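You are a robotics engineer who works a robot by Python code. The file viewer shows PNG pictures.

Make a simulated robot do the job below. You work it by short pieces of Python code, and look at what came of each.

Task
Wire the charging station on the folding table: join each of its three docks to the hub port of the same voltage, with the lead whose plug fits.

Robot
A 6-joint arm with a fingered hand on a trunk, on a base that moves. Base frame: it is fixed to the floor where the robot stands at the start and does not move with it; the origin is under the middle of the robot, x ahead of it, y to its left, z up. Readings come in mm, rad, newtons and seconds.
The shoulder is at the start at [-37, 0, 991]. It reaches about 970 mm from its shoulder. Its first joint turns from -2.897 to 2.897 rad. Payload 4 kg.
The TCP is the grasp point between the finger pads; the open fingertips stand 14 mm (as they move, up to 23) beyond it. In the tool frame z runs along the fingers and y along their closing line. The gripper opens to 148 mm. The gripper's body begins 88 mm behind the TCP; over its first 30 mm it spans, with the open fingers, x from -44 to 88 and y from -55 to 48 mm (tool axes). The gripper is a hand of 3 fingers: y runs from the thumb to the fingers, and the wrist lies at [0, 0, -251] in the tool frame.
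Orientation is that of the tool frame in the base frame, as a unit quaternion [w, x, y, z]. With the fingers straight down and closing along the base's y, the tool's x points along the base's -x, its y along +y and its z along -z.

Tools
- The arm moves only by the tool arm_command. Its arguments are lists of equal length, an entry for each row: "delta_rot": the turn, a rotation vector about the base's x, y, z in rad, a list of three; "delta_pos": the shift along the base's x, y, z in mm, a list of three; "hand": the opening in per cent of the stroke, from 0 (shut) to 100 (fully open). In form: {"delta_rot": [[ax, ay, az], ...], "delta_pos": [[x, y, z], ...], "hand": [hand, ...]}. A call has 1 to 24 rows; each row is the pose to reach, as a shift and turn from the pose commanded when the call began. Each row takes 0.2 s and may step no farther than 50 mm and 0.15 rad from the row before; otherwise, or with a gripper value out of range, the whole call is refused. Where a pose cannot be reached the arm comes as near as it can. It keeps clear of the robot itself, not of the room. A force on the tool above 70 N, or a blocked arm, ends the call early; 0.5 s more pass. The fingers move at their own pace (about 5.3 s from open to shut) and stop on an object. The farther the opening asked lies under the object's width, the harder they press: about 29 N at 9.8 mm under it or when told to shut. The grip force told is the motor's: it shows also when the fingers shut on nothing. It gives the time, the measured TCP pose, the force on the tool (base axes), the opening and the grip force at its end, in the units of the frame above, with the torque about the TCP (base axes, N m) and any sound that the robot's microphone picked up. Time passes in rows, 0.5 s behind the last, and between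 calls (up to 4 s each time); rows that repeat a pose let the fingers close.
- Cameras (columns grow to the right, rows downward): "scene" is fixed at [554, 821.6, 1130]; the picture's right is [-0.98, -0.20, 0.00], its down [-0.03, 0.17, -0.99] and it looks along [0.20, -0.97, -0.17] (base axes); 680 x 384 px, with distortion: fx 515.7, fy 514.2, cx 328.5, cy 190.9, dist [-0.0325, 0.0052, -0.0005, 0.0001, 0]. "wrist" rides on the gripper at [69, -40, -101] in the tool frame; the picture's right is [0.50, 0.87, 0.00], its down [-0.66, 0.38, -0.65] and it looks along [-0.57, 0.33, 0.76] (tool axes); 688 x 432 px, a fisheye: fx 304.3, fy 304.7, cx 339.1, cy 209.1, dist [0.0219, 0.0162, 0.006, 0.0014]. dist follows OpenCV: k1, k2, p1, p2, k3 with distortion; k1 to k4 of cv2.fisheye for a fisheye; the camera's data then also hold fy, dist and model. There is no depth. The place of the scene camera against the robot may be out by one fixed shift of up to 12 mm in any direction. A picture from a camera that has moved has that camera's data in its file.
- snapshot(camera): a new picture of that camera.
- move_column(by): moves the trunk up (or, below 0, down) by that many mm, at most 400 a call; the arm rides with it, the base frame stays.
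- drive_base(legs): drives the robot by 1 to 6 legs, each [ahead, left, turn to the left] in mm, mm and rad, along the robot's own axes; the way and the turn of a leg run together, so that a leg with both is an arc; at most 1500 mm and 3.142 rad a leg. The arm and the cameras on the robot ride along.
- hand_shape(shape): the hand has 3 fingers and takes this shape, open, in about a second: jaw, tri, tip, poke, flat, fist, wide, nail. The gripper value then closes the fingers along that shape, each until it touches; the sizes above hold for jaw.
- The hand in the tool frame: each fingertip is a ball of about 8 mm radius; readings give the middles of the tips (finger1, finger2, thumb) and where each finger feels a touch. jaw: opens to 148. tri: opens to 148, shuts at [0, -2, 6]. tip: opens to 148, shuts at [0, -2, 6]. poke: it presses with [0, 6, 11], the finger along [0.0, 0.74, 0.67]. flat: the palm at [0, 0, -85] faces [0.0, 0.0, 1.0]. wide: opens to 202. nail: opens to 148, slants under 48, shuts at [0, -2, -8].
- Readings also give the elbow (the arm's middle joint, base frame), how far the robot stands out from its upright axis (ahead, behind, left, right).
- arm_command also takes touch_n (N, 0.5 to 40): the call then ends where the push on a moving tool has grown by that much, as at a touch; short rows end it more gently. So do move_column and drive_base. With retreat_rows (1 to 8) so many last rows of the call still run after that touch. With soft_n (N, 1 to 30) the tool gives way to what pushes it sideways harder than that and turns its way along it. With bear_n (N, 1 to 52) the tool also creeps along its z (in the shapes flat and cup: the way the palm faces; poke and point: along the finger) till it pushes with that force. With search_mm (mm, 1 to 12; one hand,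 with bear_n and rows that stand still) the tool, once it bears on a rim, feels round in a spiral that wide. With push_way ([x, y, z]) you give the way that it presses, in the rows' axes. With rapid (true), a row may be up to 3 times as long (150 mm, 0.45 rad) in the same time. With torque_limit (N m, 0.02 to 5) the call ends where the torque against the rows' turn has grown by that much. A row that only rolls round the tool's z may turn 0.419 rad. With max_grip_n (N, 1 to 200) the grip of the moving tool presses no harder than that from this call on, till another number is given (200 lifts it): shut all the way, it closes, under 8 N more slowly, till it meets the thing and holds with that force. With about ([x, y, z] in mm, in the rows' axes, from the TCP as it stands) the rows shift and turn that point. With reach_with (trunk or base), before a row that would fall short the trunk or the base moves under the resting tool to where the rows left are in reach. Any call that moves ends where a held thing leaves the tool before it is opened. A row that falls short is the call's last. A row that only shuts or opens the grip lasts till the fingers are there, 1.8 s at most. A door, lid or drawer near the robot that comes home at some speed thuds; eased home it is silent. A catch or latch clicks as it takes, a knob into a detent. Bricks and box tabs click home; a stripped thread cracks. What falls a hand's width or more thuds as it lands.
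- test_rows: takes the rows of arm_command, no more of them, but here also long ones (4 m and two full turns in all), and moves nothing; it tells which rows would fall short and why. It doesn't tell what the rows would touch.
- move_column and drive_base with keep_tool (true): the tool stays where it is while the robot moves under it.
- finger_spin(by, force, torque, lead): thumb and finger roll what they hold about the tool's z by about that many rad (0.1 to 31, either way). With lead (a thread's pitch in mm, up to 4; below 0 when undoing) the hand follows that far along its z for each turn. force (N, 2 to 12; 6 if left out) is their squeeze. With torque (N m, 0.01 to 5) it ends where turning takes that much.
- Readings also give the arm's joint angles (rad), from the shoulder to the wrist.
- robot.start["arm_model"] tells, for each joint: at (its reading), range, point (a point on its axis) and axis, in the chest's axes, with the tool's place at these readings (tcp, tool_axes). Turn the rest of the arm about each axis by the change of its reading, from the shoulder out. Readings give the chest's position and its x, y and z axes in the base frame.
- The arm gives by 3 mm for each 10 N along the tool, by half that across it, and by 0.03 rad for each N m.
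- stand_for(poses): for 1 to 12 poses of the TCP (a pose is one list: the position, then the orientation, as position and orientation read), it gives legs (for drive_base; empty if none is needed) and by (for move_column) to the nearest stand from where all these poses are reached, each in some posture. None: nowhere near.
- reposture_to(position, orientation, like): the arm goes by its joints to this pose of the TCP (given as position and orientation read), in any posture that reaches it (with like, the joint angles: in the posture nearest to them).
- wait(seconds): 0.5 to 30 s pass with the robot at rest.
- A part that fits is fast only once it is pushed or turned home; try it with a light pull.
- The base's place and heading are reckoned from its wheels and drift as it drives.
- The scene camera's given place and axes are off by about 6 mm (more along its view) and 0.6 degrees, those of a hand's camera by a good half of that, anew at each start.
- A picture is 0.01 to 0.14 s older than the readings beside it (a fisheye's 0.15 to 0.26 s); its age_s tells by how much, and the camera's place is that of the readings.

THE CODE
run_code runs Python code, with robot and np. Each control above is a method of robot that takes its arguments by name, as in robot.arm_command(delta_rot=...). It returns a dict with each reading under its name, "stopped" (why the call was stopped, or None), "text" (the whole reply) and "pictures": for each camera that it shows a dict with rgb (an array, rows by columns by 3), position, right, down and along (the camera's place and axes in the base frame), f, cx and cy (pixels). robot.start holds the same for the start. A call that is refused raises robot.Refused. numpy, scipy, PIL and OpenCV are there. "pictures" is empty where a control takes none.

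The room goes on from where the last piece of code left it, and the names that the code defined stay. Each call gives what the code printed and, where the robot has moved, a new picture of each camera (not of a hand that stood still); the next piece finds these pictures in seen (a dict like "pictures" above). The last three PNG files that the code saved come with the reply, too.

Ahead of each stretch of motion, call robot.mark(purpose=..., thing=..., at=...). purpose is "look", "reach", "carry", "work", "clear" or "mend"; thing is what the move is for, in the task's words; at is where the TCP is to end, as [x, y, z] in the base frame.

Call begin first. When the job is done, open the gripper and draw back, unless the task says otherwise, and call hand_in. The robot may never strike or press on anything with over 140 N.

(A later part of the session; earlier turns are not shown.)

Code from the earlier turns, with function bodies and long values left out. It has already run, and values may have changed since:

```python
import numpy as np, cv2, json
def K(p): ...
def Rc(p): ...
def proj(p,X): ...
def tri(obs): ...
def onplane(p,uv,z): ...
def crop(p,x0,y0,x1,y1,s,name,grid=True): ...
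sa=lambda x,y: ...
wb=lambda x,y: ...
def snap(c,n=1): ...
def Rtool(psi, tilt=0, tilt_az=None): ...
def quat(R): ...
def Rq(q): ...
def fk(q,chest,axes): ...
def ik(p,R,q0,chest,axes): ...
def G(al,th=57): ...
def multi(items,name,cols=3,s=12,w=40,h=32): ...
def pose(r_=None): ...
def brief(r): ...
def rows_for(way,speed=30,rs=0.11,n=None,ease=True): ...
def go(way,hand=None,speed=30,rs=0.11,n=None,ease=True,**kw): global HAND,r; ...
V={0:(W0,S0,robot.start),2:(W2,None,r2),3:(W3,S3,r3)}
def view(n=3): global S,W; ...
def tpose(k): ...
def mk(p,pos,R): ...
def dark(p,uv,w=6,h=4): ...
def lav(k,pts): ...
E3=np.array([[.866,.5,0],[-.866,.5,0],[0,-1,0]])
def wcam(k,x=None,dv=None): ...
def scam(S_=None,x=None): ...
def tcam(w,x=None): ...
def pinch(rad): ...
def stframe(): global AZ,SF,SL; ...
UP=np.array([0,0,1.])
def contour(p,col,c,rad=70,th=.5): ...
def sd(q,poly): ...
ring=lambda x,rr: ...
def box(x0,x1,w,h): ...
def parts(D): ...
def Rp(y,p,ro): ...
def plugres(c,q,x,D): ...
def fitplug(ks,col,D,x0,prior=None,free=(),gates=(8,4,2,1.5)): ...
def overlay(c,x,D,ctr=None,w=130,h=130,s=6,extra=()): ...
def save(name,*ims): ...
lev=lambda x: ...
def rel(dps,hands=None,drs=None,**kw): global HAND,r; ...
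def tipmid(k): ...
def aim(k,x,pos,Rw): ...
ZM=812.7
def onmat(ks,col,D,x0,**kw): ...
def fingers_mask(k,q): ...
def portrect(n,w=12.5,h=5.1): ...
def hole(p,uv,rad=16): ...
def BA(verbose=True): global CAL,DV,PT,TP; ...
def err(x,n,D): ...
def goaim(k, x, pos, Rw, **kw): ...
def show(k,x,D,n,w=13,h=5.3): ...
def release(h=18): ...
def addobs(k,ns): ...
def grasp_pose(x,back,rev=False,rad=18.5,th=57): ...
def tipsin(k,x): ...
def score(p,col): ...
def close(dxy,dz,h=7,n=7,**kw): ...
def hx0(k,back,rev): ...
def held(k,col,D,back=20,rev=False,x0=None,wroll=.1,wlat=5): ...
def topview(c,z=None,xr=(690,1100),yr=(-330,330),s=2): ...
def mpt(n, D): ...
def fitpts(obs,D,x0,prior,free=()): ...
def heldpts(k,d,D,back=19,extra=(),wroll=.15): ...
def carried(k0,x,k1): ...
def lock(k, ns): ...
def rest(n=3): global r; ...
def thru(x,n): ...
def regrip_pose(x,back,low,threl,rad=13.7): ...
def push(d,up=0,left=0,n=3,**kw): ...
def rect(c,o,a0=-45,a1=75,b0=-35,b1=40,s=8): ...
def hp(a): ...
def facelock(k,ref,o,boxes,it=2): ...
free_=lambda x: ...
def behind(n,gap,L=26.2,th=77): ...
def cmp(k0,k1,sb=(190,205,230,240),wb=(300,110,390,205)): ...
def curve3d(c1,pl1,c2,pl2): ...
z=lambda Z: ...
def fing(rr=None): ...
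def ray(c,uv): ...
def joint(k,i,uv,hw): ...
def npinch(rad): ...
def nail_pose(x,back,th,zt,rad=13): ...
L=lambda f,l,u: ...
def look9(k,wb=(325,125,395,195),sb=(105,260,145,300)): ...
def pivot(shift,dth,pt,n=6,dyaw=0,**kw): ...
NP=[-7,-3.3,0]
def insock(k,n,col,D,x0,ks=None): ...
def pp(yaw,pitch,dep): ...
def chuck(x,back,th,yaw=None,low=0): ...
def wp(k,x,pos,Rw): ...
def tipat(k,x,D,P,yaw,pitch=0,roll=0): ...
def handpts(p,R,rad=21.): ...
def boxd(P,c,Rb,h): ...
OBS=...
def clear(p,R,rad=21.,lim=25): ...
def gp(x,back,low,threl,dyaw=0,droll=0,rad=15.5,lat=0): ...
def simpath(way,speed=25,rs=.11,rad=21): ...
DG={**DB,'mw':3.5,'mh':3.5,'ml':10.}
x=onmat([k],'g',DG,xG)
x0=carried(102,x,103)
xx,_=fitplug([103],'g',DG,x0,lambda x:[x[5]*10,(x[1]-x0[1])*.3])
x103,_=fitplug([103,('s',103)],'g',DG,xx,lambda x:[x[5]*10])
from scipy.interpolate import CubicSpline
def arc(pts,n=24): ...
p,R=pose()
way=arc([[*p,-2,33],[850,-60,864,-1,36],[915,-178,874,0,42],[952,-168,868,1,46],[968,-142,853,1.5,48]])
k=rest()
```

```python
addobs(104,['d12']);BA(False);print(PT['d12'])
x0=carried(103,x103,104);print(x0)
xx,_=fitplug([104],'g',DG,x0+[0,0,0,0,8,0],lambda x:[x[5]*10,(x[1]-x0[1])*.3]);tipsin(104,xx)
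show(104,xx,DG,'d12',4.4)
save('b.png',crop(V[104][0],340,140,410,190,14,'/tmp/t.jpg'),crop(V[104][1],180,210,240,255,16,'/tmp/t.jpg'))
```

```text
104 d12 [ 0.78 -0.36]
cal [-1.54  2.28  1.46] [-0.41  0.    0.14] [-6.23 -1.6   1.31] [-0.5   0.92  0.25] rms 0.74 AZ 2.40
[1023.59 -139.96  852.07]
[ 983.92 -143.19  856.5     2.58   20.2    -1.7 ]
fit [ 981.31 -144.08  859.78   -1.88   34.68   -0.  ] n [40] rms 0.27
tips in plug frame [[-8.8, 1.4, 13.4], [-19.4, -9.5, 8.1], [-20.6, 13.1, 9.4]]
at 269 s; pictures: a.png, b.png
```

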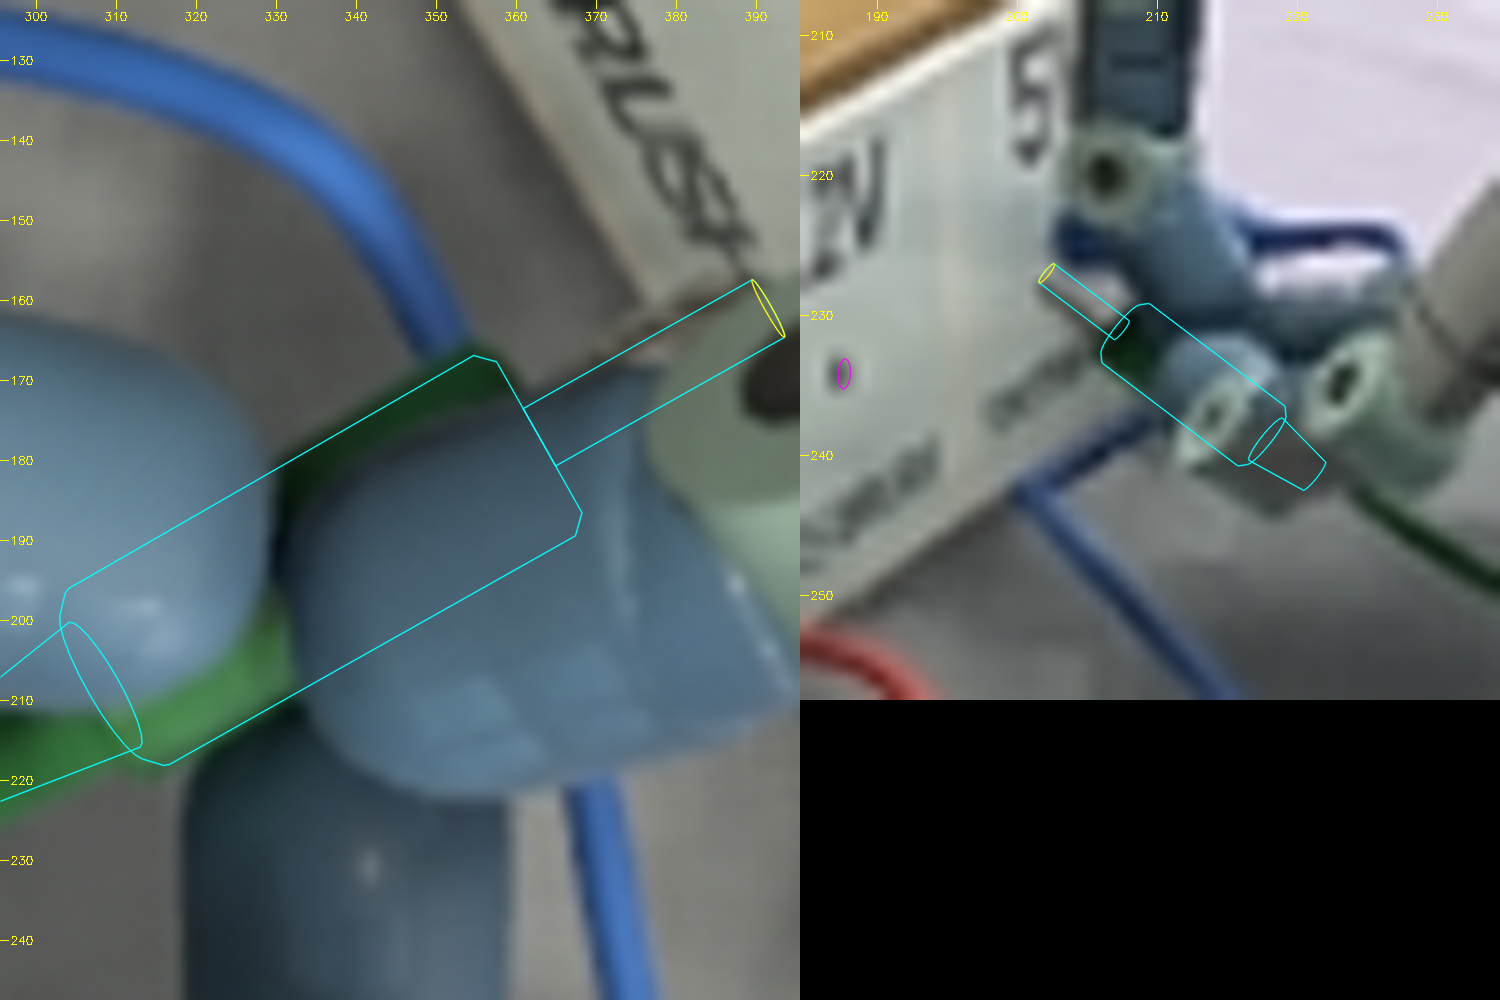

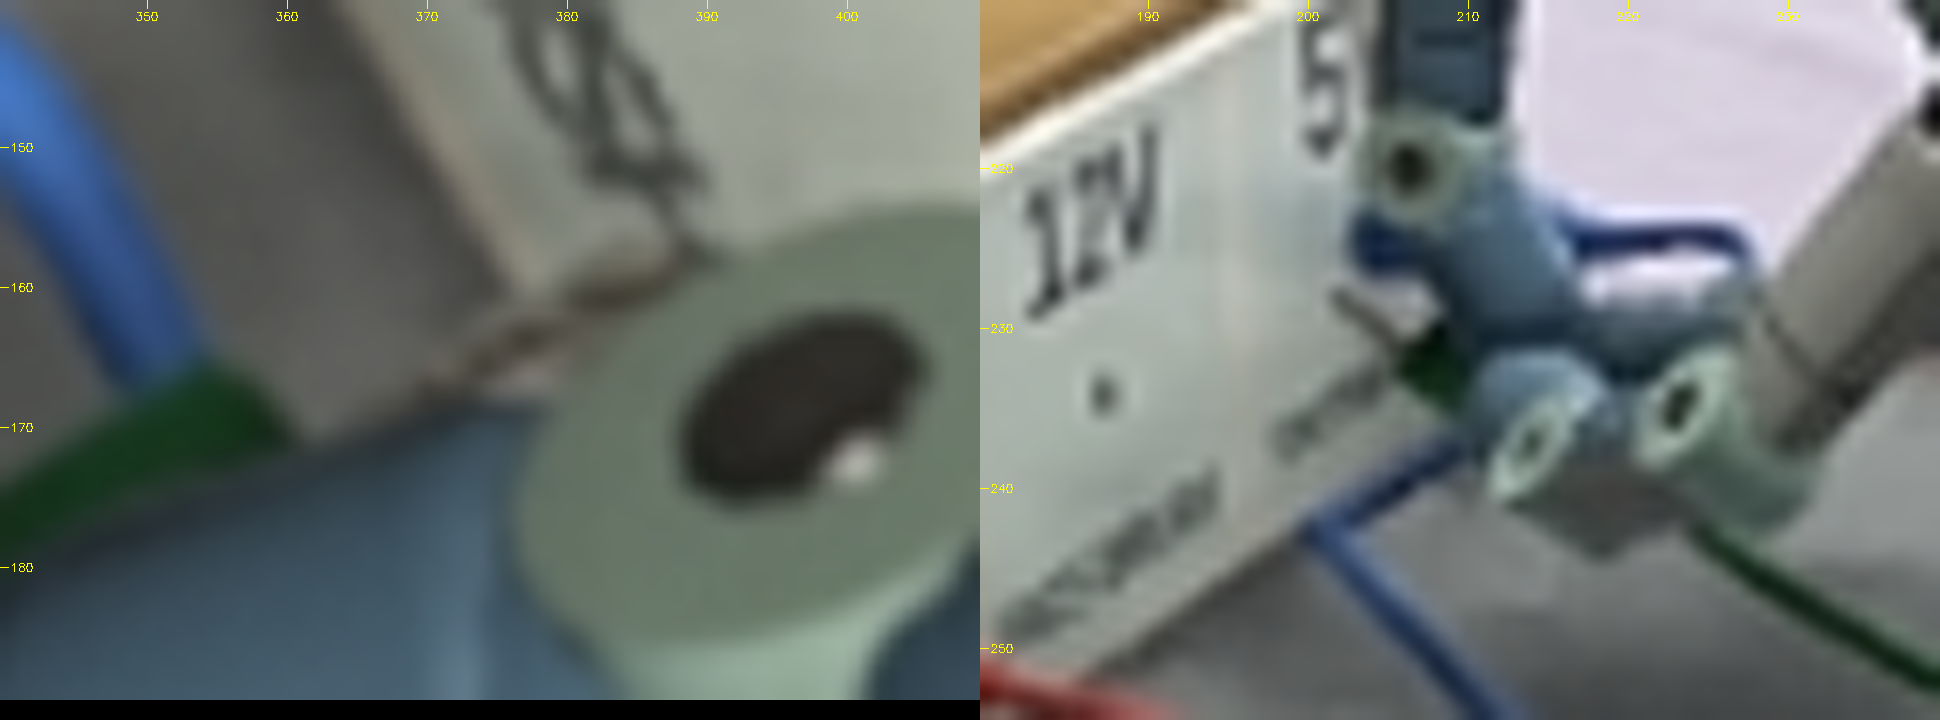

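```python
c=wcam(104);cs=scam(V[104][1]);p,R=tipmid(104)
for a,b in [((397,168.7),(206.3,220)),((484.5,188),(208,204)),((262,162),(214,237.2)),((176,187),(223.2,235))]:
    X,e=tri([(c,np.array(a)),(cs,np.array(b))]);t=R.T@(X-p);print(X,e,t,E3@t)
c=wcam(103);cs=scam(V[103][1]);p3,R3=tipmid(103)
for a,b in [((397,168.7),(239.5,255.5))]:
    X,e=tri([(c,np.array(a)),(cs,np.array(b))]);t=R3.T@(X-p3);print(X,e,t,E3@t)
x104,_=fitplug([104],'g',DG,xx,lambda x:np.r_[x[5]*10,(proj(scam(V[104][1]),x[:3]+Rp(*x[3:6])[:,0]*14)-[201.6,227.8])*4,(proj(scam(V[104][1]),x[:3]-Rp(*x[3:6])[:,0]*45)-[225,243.4])[1]*3]);tipsin(104,x104);err(x104,'d12',DG)
print('NP in plug frame',(p+R@NP-x104[:3])@Rp(*x104[3:]), (p3+R3@NP-x103[:3])@Rp(*x103[3:]))
# pivot point that stayed fixed in both
A=[];b=[]
for kk,xk in [(103,x103),(104,x104)]:
    pp,RR=tipmid(kk);print(RR.T@(xk[:3]-pp),RR.T@Rp(*xk[3:])[:,0])
    for s in (20,23,26,29): print('  ',s,RR.T@(xk[:3]-s*Rp(*xk[3:])[:,0]-pp))
show(104,x104,DG,'d12',4.4)
```

```text
[ 977.66 -133.38  885.91] [-0.25 -0.49  0.07 -0.01] [ 28.18   7.74 -13.92] [ 28.27 -20.54  -7.74]
[ 971.39 -130.82  920.26] [-1.71 -0.5   0.01 -0.19] [ 48.05  16.11 -41.51] [ 49.66 -33.55 -16.11]
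[ 951.68 -108.66  857.71] [ 0.18 -0.97  0.18  0.03] [  8.15 -33.25 -13.88] [ -9.57 -23.69  33.25]
[925.04 -92.05 868.07] [ 0.38 -1.9   0.28 -0.  ] [  8.34 -53.15 -40.27] [-19.35 -33.8   53.15]
[837.52  54.76 877.15] [ 0.6  -1.36  0.33  0.02] [ 28.38   8.05 -13.41] [ 28.61 -20.55  -8.05]
fit [ 982.08 -144.9   858.47   -4.56   30.23   -0.  ] n [40] rms 0.35
tips in plug frame [[-9.9, 1.4, 14.2], [-19.6, -9.7, 7.9], [-21.9, 12.8, 9.6]]
tip vs port: ahead -29.67 left -4.67 up 13.44 | yaw -7.0 pitch 30.2 roll -0.0
NP in plug frame [-19.97   1.61   1.68] [-20.75   2.2    0.63]
[ 7.74  7.39 10.21] [0.77 0.43 0.47]
   20 [-7.74 -1.18  0.88]
   23 [-10.06  -2.47  -0.51]
   26 [-12.38  -3.76  -1.91]
   29 [-14.7   -5.04  -3.31]
[7.08 8.93 7.5 ] [0.77 0.56 0.3 ]
   20 [-8.42 -2.17  1.46]
   23 [-10.74  -3.84   0.56]
   26 [-13.07  -5.51  -0.35]
   29 [-15.39  -7.17  -1.25]
at 269 s; pictures: a.png
```

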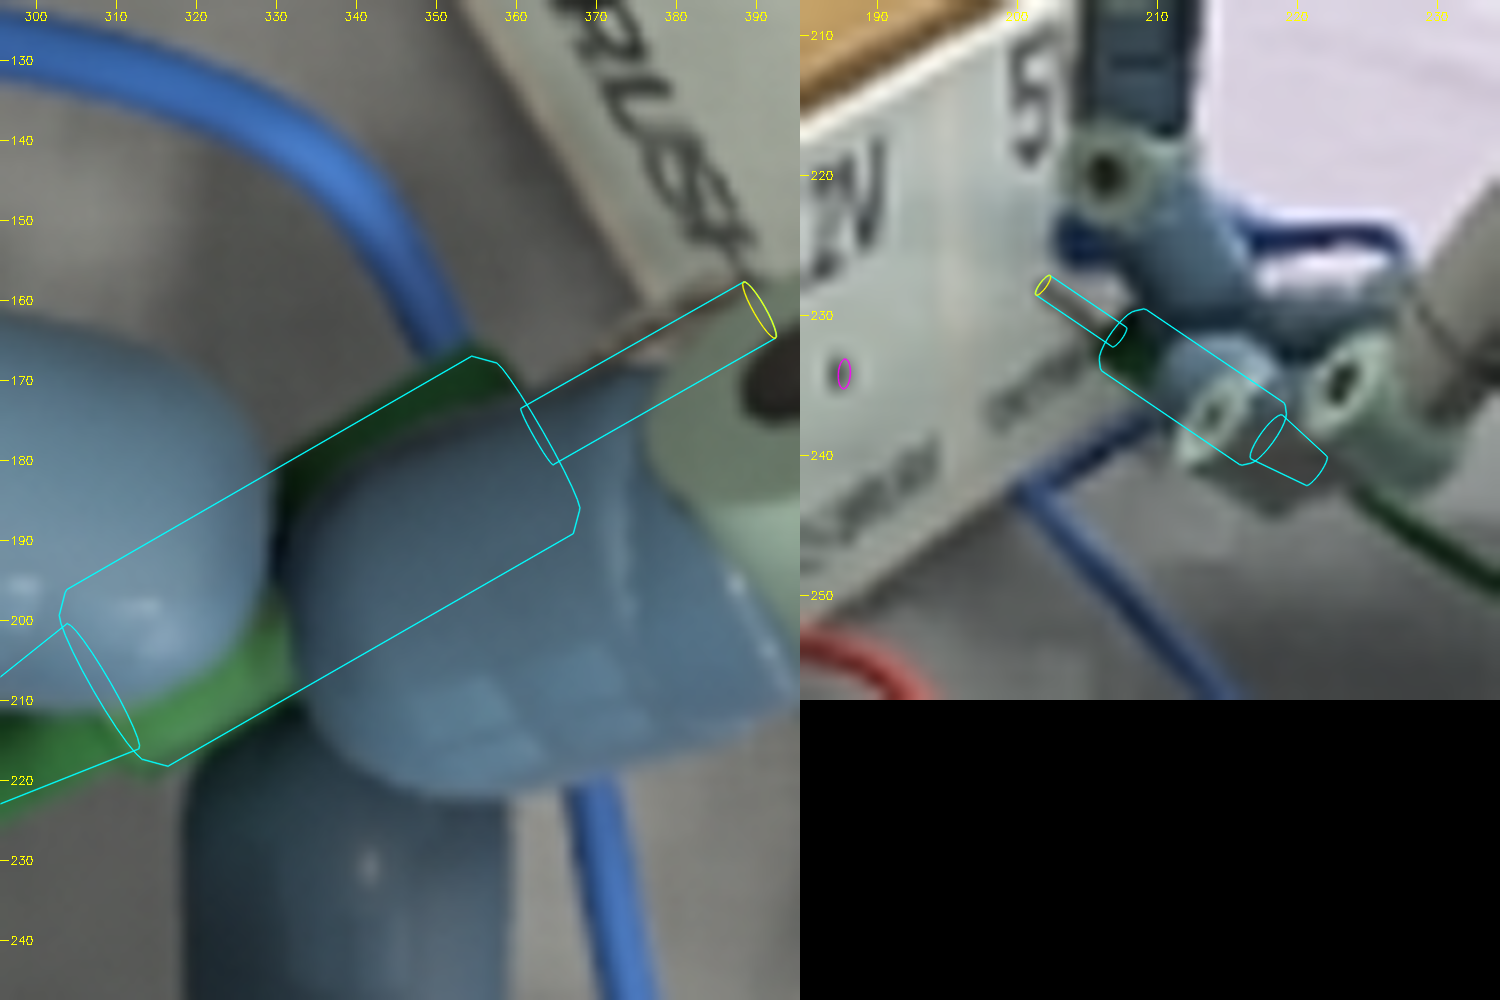

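```python
pivot(L(20,1.5,-11.5),0,NP,6,4)
k=rest();fing()
lock(k,['d12'])
x0=carried(104,x104,k);print(x0);err(x0,'d12',DG)
xx,_=fitplug([k],'g',DG,x0+[0,0,-1,0,-3,0],lambda x:[x[5]*10,(x[1]-x0[1])*1,(x[3]-x0[3])*.5]);tipsin(k,xx);err(xx,'d12',DG)
show(k,xx,DG,'d12',4.4)
save('b.png',crop(V[k][0],340,125,410,190,14,'/tmp/t.jpg'),crop(V[k][1],175,215,230,260,16,'/tmp/t.jpg'))
```

```text
time: 270.2 | position: [988.6, -137.0, 842.7] | orientation: [0.088, 0.87, 0.279, 0.397] | wrist_force: [-0.6, -0.2, -0.6] | torque: [-0.02, -0.02, 0.0] | grip_width: 6.1 | gripper_force: 2.7 | fingertips: [[4.4, 3.8, -8.9], [-11.2, 7.7, -7.4], [0.1, -12.7, -7.2]] | touch: [-, [-8.8, 0.5, 0.9], [-5.2, -7.5, -0.2]] | joint angles: [0.379, 0.641, 0.0, 2.012, -0.716, -0.581, 1.405] | joints allow a turn about the tool's z of: [1.571, -4.363]
time: 270.7 | position: [988.2, -137.3, 843.0] | orientation: [0.088, 0.87, 0.279, 0.397] | wrist_force: [0.3, -0.7, 0.1] | mean force: [0.01, 0.33, -0.03] | torque: [0.0, -0.01, -0.04] | grip_width: 6.1 | gripper_force: 2.5 | fingertips: [[4.4, 3.8, -8.9], [-11.2, 7.7, -7.4], [0.1, -12.7, -7.2]] | touch: [-, [-9.6, 1.1, 0.0], [-4.9, -7.7, 0.5]] | joint angles: [0.379, 0.641, 0.0, 2.012, -0.716, -0.581, 1.405]
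view 105
w 6.1 F 2.5 rad [ 5.7 13.5 12.7] tz [-8.9 -7.4 -7.2] Z [853.2 843.7 843.1] touch [None, [4.2, 6.5, -6.4], [4.5, -6.8, -6.5]]
{'d12': array([-0.3 , -1.14])}
[1001.33 -141.28  845.75   -0.68   30.17   -0.07]
tip vs port: ahead -10.21 left -1.04 up 0.71 | yaw -3.1 pitch 30.2 roll -0.1
fit [1001.24 -138.27  845.93    2.74   17.91    0.  ] n [50] rms 0.67
tips in plug frame [[-12.7, -0.6, 11.6], [-21.4, -12.1, 4.4], [-22.7, 11.2, 4.3]]
tip vs port: ahead -8.94 left 2.70 up -1.84 | yaw 0.3 pitch 17.9 roll 0.0
at 271 s; pictures: scene, wrist, a.png, b.png
```

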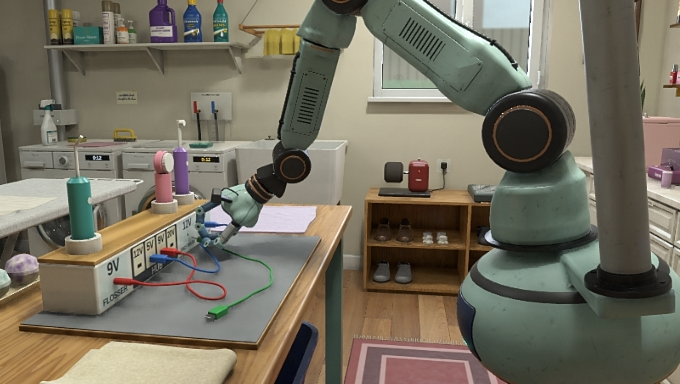

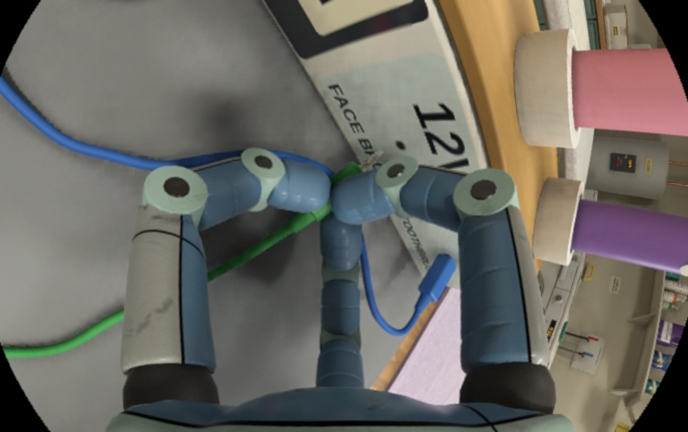

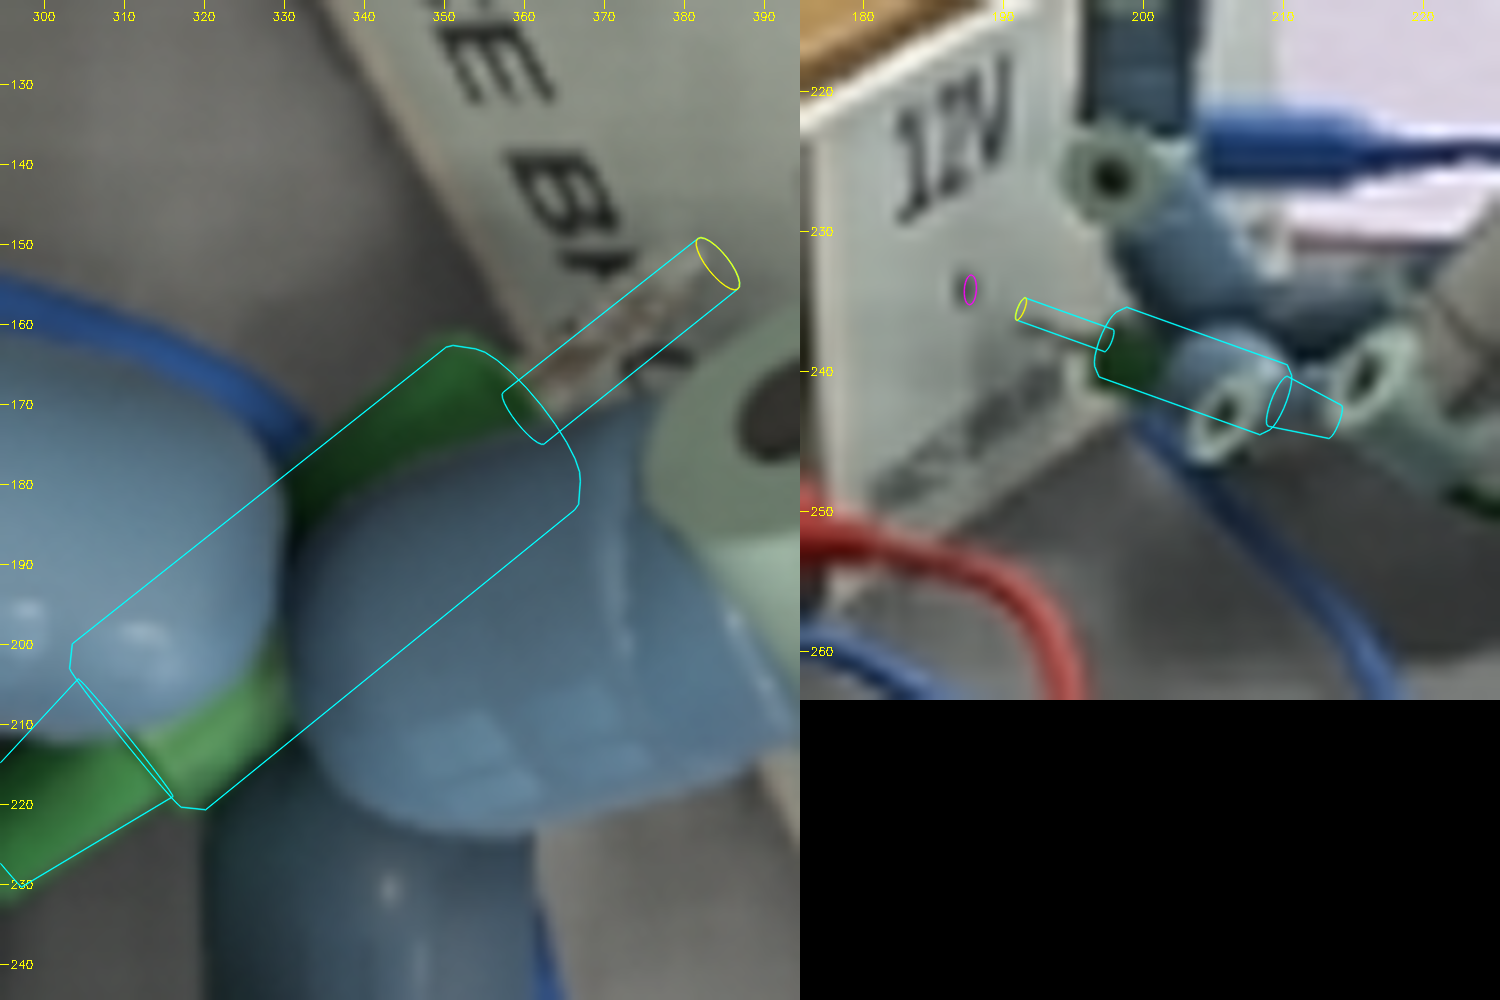

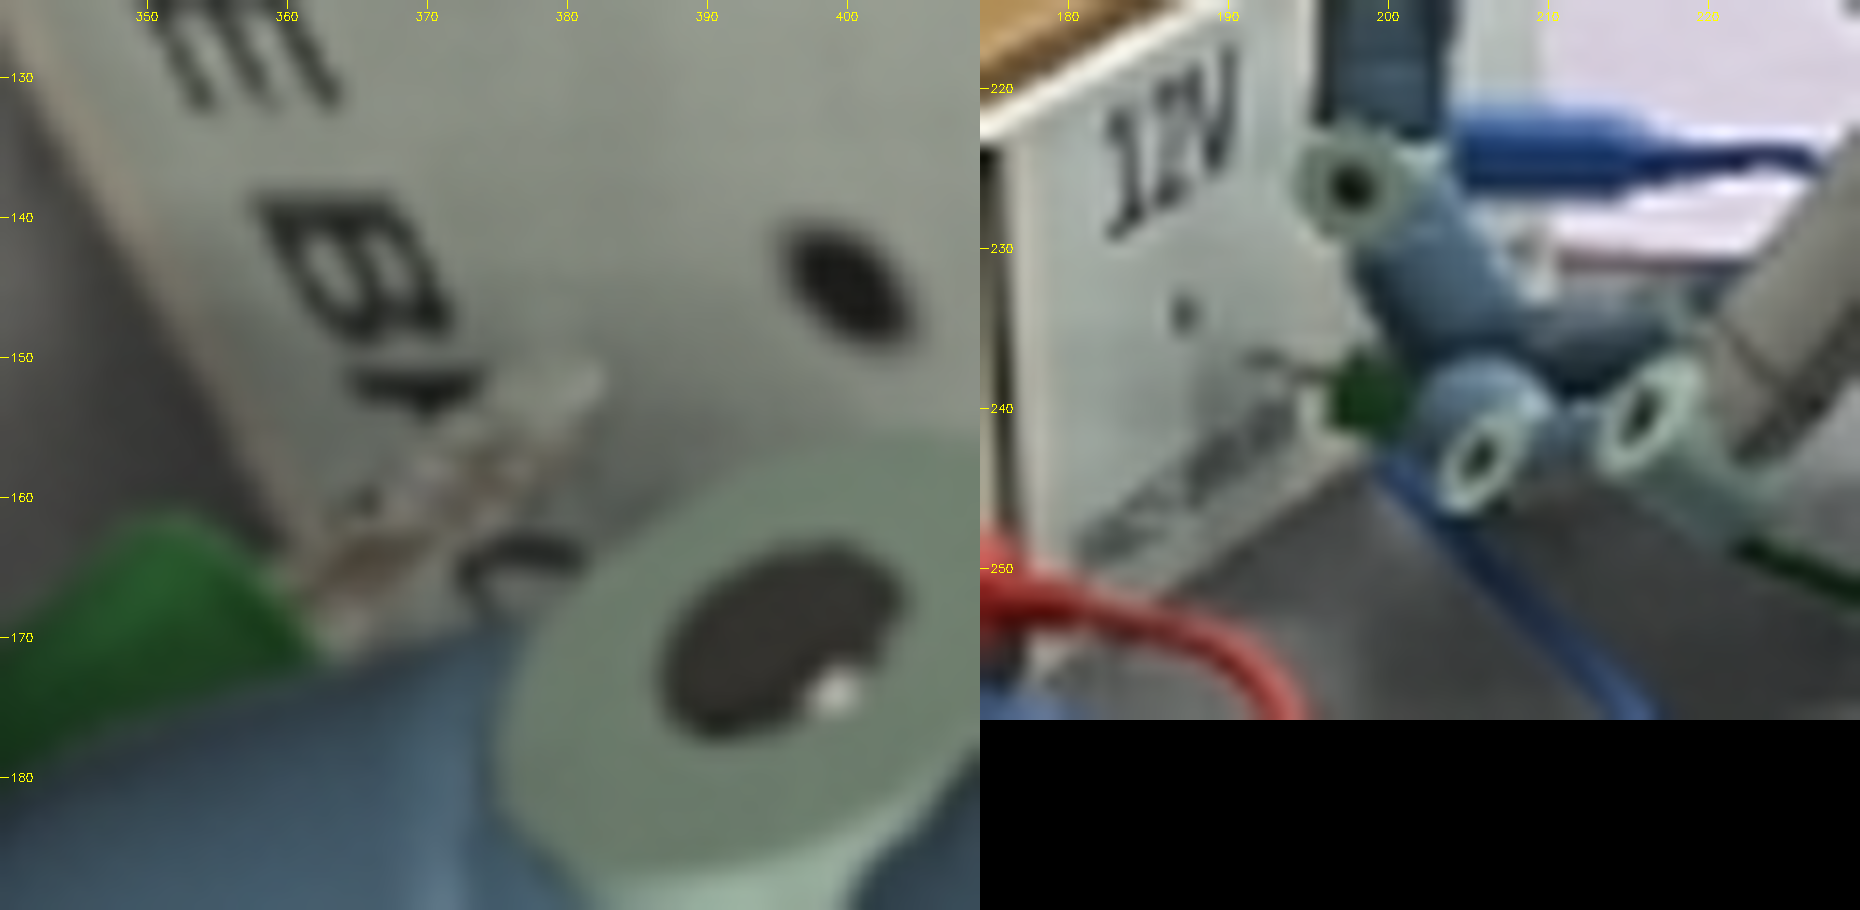

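```python
k=view(12)
lock(k,['d12'])
cs=scam(V[k][1]);hs=dark(V[k][1],proj(cs,PT['d12']),2,2);print(hs,proj(cs,PT['d12']));SO=proj(cs,PT['d12'])-hs
def enh(a):
    a=a.astype(float);lo,hi=np.percentile(a,3),np.percentile(a,97);return np.clip((a-lo)/(hi-lo)*255,0,255).astype(np.uint8)
save('b.png',enh(crop(V[k][0],345,130,410,185,14,'/tmp/t.jpg')),enh(crop(V[k][1],182,226,208,248,36,'/tmp/t.jpg')))
np.set_printoptions(linewidth=200)
g=V[k][1]['rgb'].astype(float)
print(np.arange(185,203));print(g[231:244,185:203].mean(2).round().astype(int))
print((g[231:244,185:203,1]-g[231:244,185:203,0]/2-g[231:244,185:203,2]/2).round().astype(int))
print((g[231:244,185:203].mean(2)/V[104][1]['rgb'][231:244,185:203].mean(2)*100).round().astype(int))
```

```text
view 106
{'d12': array([-0.31, -1.13])}
[187.34 234.29] [187.63 234.17]
[185 186 187 188 189 190 191 192 193 194 195 196 197 198 199 200 201 202]
[[157 154 150 149 151 152 153 155 157 158 159 159 139  75  56  63  72  81]
 [155 154 148 147 149 149 149 150 152 156 157 154 142  75  40  49  66  76]
 [155 154 119 132 147 147 145 147 149 153 154 153 152 113  53  43  57  68]
 [155 155  84 105 144 142 146 146 148 152 154 154 148 145  71  39  44  58]
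 [152 152 100 116 139 138 143 143 145 150 150 149 145 148 122  47  38  46]
 [148 148 140 134 129 129 129 124 132 149 153 154 145 113 101  61  39  36]
 [146 145 143 132 123 123 104  85  87 117 128 133 110  55  64  60  39  33]
 [143 142 139 124 114 115 114 110 116  95  80  75  55  39  44  44  41  42]
 [139 137 135 117 109 111 116 114 121 106 133 103  39  36  38  42  44  63]
 [137 135 133 114 103 106 108  87  83  96 155 109  35  32  33  37  40  73]
 [138 136 136 117 104 105  93  75  76  90 146 107  50  39  33  35  49  64]
 [143 141 140 116  85  75  86  69  81 102 136 146 136 108  66  45  56  60]
 [145 142 123  88  68  70  83  87 101 123 130 142 133 113  84  69  71  59]]
[[ 8  8  8  8  8  8  7  8  8  8  8  7  6  6  6  5  4  4]
 [ 8  8  8  7  8  8  8  8  8  8  7  7  6  6  4  4  4  4]
 [ 8  8  7  8  8  8  8  8  8  8  6  6  6  6  4  4  4  3]
 [ 8  8  7  7  8  8  8  9  8  8  8  6  8  6  6  4  3  3]
 [ 9  8  7  8  8  8  8  8  8  8  8  7  7  8  6  4  4  3]
 [ 8  8  8  8  7  8  8  8  8  8  7  8  9 10  9  8  5  3]
 [ 8  8  7  8  7  7  7  8  7  7  8  9 13 16 15 12  9  5]
 [ 7  8  7  6  7  7  7  8  6  7  8 12 18 22 22 19 15  8]
 [ 8  7  7  7  6  6  6  6  6  7  8 14 22 26 27 25 20 10]
 [ 7  8  8  7  7  6  6  5  5  7 10 14 22 26 28 26 19 10]
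 [ 8  8  8  7  6  5  5  4  5  6  9 13 18 22 23 22 14  8]
 [ 8  8  7  6  6  5  4  4  6  6  8  9 12 14 14 14  9  4]
 [ 8  8  6  5  5  4  4  6  6  6  6  6  7  6  6  4  2  1]]
[[ 90  89  87  86  87  88  89  89  91  93  93  93  84  47  36  41  48  56]
 [ 89  88  86  84  85  86  87  88  90  94  95  94  90  49  27  33  45  52]
 [ 89  86  85  83  83  85  86  88  91  94  94  95  97  74  35  29  38  57]
 [ 89  87  89  82  81  83  88  90  92  94  96  97  96  95  47  25  37  67]
 [ 88  87  87  82  80  82  87  88  90  94  95  96  95  98  88  40  38  45]
 [ 86  86  85  80  79  80  81  78  84  95  99 100  97  90 102  74  35  32]
 [ 87  87  86  80  76  77  66  54  55  74  82  85  75  47  62  63  35  25]
 [ 86  87  86  77  73  74  74  71  74  63  51  48  36  31  41  34  30  32]
 [ 86  86  86  76  72  73  75  73  80  84  85  66  26  26  28  30  33  47]
 [ 87  88  88  77  71  71  72  72  76  88 100  71  23  23  24  27  30  59]
 [ 88  88  89  77  71  72  73  74  75  84  96  72  35  27  23  25  41  66]
 [ 91  89  89  77  73  76  73  79  79  81  93 100  94  74  51  49  63  77]
 [ 91  90  88  78  77  76  75  76  76  86  91  96  93  94 100 126 100  67]]
at 271 s; pictures: b.png
```

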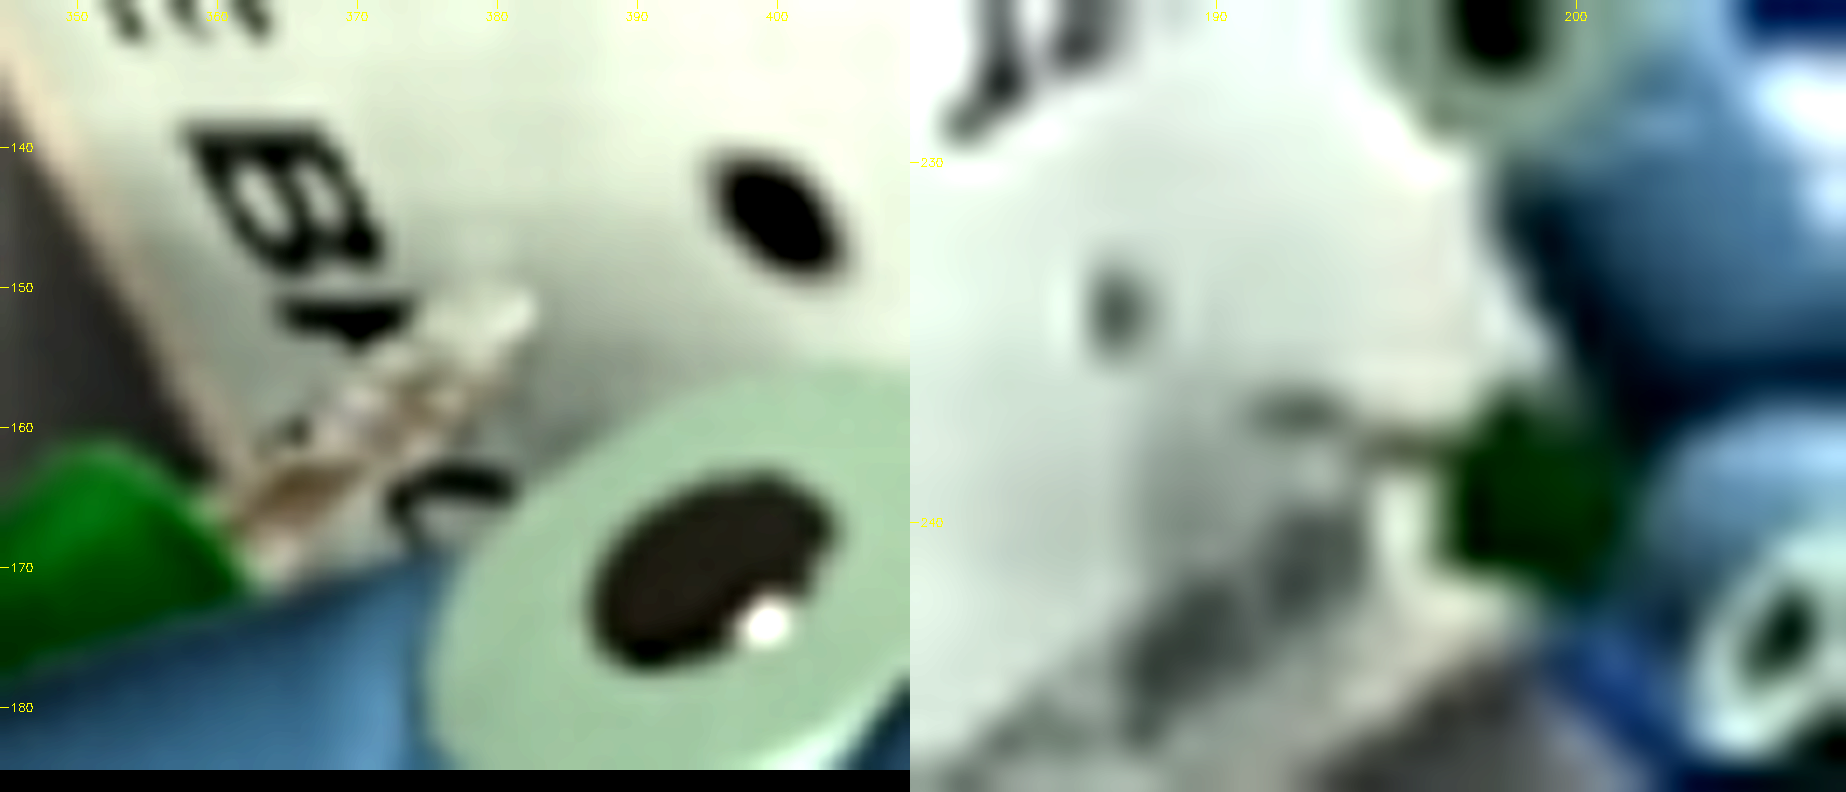

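```python
def pinfit(k,x0,wt,st,sf,ws=4):
    c=wcam(k);cs=scam(V[k][1])
    def pr(x):
        a=Rp(*x[3:6])[:,0];o=[x[5]*10]
        if wt is not None:o+=list((proj(c,x[:3]+a*14)-wt)*2)
        if st is not None:o+=list((proj(cs,x[:3]+a*14)-SO-st)*ws)
        if sf is not None:o+=list((proj(cs,x[:3])-SO-sf)*ws)
        return np.array(o)
    xx,_=fitplug([k],'g',DG,x0,pr);print(pr(xx).round(1));tipsin(k,xx);err(xx,'d12',DG);return xx
X,e=tri([(wcam(k),np.array([382.4,150.6])),(cs,np.array([190.3,236.8])+SO)]);t=X-PT['d12'];print(t@SF,t@SL,t[2],e)
x106=pinfit(k,xx,(382.4,150.6),(190.3,236.8),(196.7,238.6))
x106=pinfit(k,xx,(382.4,150.6),(190.3,236.8),(196.7,238.6),10)
show(k,x106,DG,'d12',4.4)
for d in (SF,SL,UP): print(proj(wcam(k),X+d)-proj(wcam(k),X),proj(cs,X+d)-proj(cs,X))
```

```text
-7.306047059165483 2.444229545890261 -4.376052451566238 [-0.34 -0.19  0.02 -0.03]
fit [1002.86 -139.33  843.63    5.22   18.08    0.  ] n [49] rms 0.62
[ 0.   0.6  0.9  0.4 -0.8  0.2  0.8]
tips in plug frame [[-13.4, 1.3, 14.3], [-22.6, -10.0, 7.3], [-23.0, 13.3, 6.9]]
tip vs port: ahead -7.39 left 2.15 up -4.10 | yaw 2.8 pitch 18.1 roll 0.0
fit [1002.99 -139.38  843.53    4.98   17.27    0.  ] n [48] rms 0.69
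[ 0.   0.3  0.8  0.5 -0.8  0.   2.3]
tips in plug frame [[-13.7, 1.3, 14.3], [-22.8, -10.0, 7.1], [-23.2, 13.3, 6.7]]
tip vs port: ahead -7.20 left 2.04 up -4.39 | yaw 2.6 pitch 17.3 roll 0.0
[ 1.2  -1.37] [-0.46 -0.02]
[-0.9  -1.78] [-0.19  0.13]
[1.68 0.06] [-0.02 -0.47]
at 271 s; pictures: a.png
```

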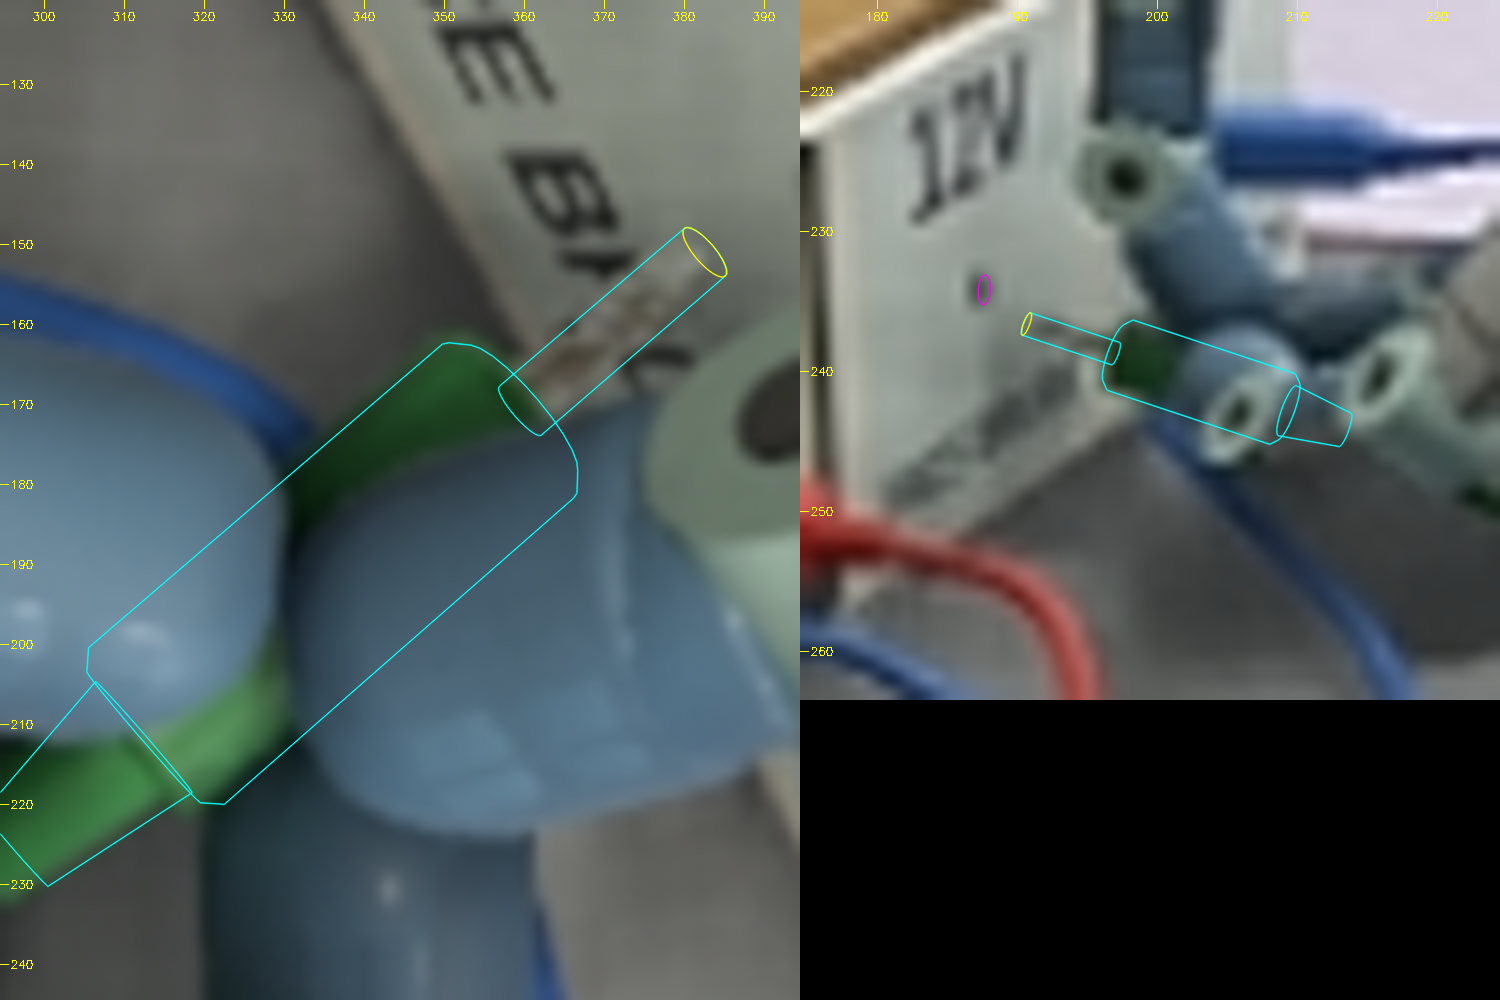

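```python
push(5.8,2.8,-2.2,n=3)
k=rest(10);fing()
def pinview(k):
    save('b.png',enh(crop(V[k][0],345,130,410,185,14,'/tmp/t.jpg')),enh(crop(V[k][1],182,226,208,248,36,'/tmp/t.jpg')))
    g=V[k][1]['rgb'].astype(float)
    print(np.arange(185,203));print(g[229:243,185:203].mean(2).round().astype(int))
    print((g[229:243,185:203,1]-g[229:243,185:203,0]/2-g[229:243,185:203,2]/2).round().astype(int))
pinview(k)
```

```text
time: 271.7 | position: [994.3, -141.2, 845.5] | orientation: [0.087, 0.871, 0.279, 0.395] | wrist_force: [-1.1, 0.8, -0.8] | mean force: [0.13, -0.03, 0.54] | torque: [-0.01, -0.03, 0.0] | grip_width: 6.1 | gripper_force: 2.8 | fingertips: [[4.4, 3.8, -8.9], [-11.2, 7.7, -7.4], [0.1, -12.7, -7.2]] | touch: [-, [-9.1, 1.4, -0.2], [-4.9, -8.6, -0.4]] | joint angles: [0.38, 0.641, 0.0, 1.991, -0.738, -0.567, 1.429] | joints allow a turn about the tool's z of: [1.571, -4.363]
time: 272.2 | position: [994.2, -141.1, 845.4] | orientation: [0.087, 0.871, 0.279, 0.395] | wrist_force: [0.3, -0.1, -0.8] | mean force: [0.07, 0.21, 0.03] | torque: [0.01, -0.01, 0.01] | grip_width: 6.1 | gripper_force: 3.2 | fingertips: [[4.4, 3.8, -8.9], [-11.2, 7.7, -7.4], [0.1, -12.7, -7.2]] | touch: [-, [-8.9, 1.0, 0.5], [-4.6, -8.5, 0.2]] | joint angles: [0.38, 0.641, 0.0, 1.993, -0.738, -0.567, 1.429]
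view 107
w 6.1 F 3.2 rad [ 5.7 13.5 12.7] tz [-8.9 -7.4 -7.2] Z [855.6 846.1 845.6] touch [None, [4.9, 6.9, -6.3], [4.2, -6.0, -6.4]]
[185 186 187 188 189 190 191 192 193 194 195 196 197 198 199 200 201 202]
[[156 153 139 125 124 129 133 138 150 157 156  68  63  68  75  83  90  94]
 [152 146 134 118 116 121 128 137 149 154 161  51  41  56  69  78  87  92]
 [147 144 135 118 117 120 124 134 146 148 159 106  41  47  60  71  79  85]
 [148 147 138 121 117 118 121 131 143 145 153 137  64  39  48  63  72  80]
 [148 146 111 108 119 119 120 128 139 140 145 142 104  40  38  53  66  71]
 [150 147  79  91 117 113 123 133 142 143 148 146 137  73  38  41  48  50]
 [144 146  95 103  96  89  89 112 138 142 106  39  87  96  51  34  33  42]
 [140 141 133 122 101  93  93  78  73  84  45  43  41  33  34  42  91 126]
 [141 140 139 124 109 110 108  98  89  67  40  41  43  48  44  71  99 108]
 [138 136 134 117  98 100 110 111 109  61  36  37  38  41  47  74  88  98]
 [134 131 130 112  95  96 106 108 110  70  41  35  34  36  53  64  79  84]
 [132 129 127 109  94  97 102  84  80  91 122  89  59  39  51  56  66  80]
 [132 130 129 111  96  96  89  72  73  86 136 139 132 110  82  55  53 102]
 [137 135 134 109  79  70  83  66  75  95 130 136 134 135 108  64  61 118]]
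[[ 6  5  6  6  6  6  6  6  8  8  6  6  5  4  4  3  3  3]
 [ 6  6  6  6  6  6  6  6  8  7  6  4  3  2  3  2  4  4]
 [ 8  8  7  6  6  7  6  7  8  7  6  4  3  2  2  3  2  2]
 [ 8  8  8  6  8  7  6  8  8  7  6  6  4  2  2  3  4  3]
 [ 8  8  7  6  7  6  8  7  8  8  7  6  5  4  3  2  3  2]
 [ 8  8  7  6  6  7  6  7  8  8  8  8  7  6  4  2  2  3]
 [ 8  8  7  6  6  6  6  6  8 10 12 14 14 10  6  2  2  2]
 [ 8  8  8  6  7  6  6  6  8 12 20 22 20 16 11  6  4  4]
 [ 8  8  8  7  6  6  6  6 10 16 24 28 26 23 16  8  5  4]
 [ 8  8  8  7  6  6  6  6 10 18 26 30 29 26 18  9  5  4]
 [ 8  8  8  7  6  6  6  6  8 14 20 24 26 24 17  8  6  6]
 [ 8  8  7  7  6  6  6  6  6 10 14 16 19 18 14  8  6  8]
 [ 8  8  7  6  6  6  4  6  5  7  8 10 12 11  8  6  6  9]
 [ 8  8  8  6  4  4  4  4  6  6  6  7  8  5  4  4  7 10]]
at 272 s; pictures: scene, wrist, b.png
```

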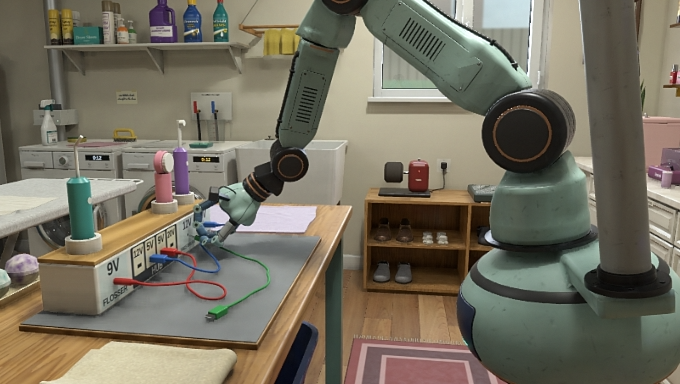

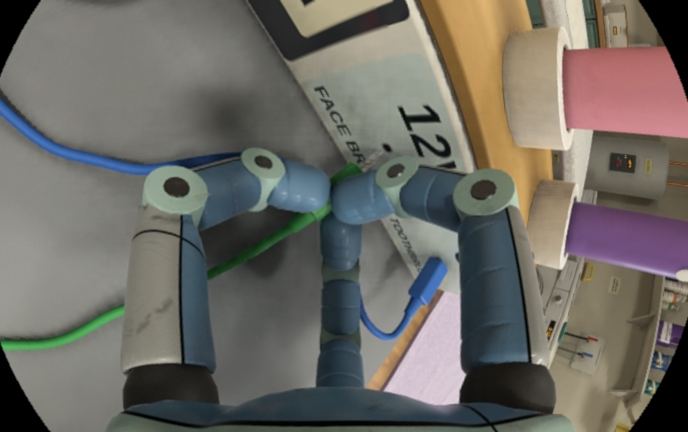

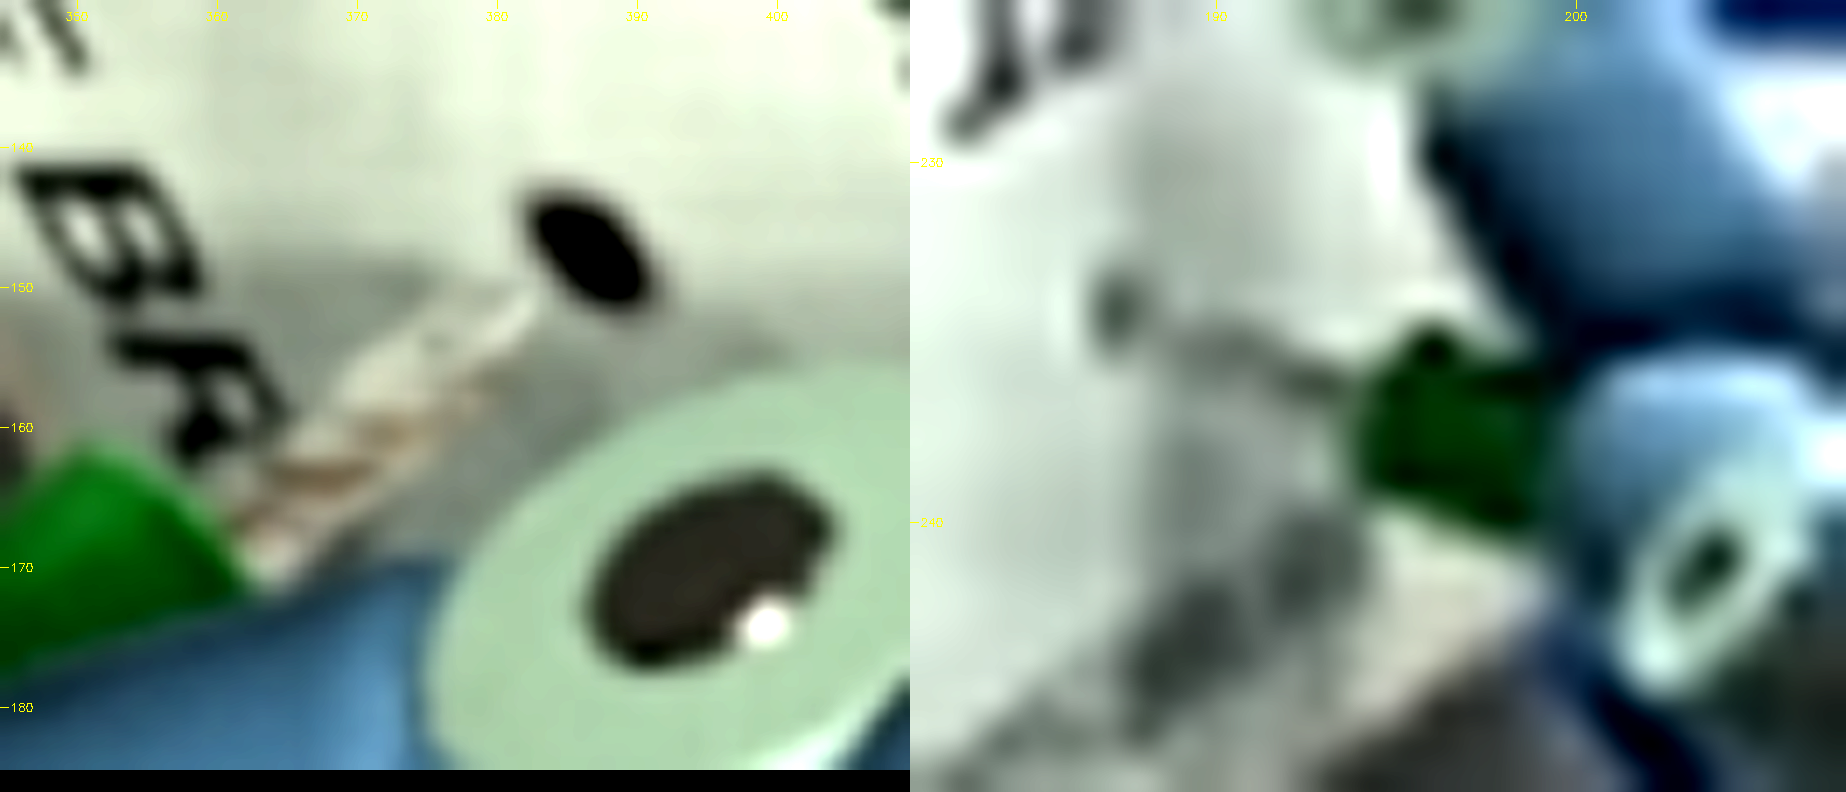

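```python
lock(k,['d12'])
x0=carried(106,x106,k);err(x0,'d12',DG)
x107=pinfit(k,x0,(382.6,150.7),(188.1,234.9),(194.3,236.8),7)
print(V[106][0]['position'],V[107][0]['position'],wcam(106)['position'],wcam(107)['position'])
```

```text
{'d12': array([-0.26, -0.73])}
tip vs port: ahead -1.51 left -0.72 up -1.84 | yaw 2.5 pitch 17.2 roll -0.0
fit [1008.86 -141.88  846.1     5.78   19.22    0.  ] n [48] rms 0.62
[ 0.   0.9  0.2  0.7 -0.1  1.5  2.6]
tips in plug frame [[-13.2, 1.5, 14.7], [-22.7, -9.7, 7.9], [-22.8, 13.7, 7.4]]
tip vs port: ahead -1.60 left -0.53 up -1.36 | yaw 3.4 pitch 19.2 roll 0.0
[933.9 -73.9 939.6] [939.6 -75.5 942.2] [934.89 -76.59 938.83] [940.81 -78.96 941.39]
at 272 s; pictures: none, as the robot has not moved
```

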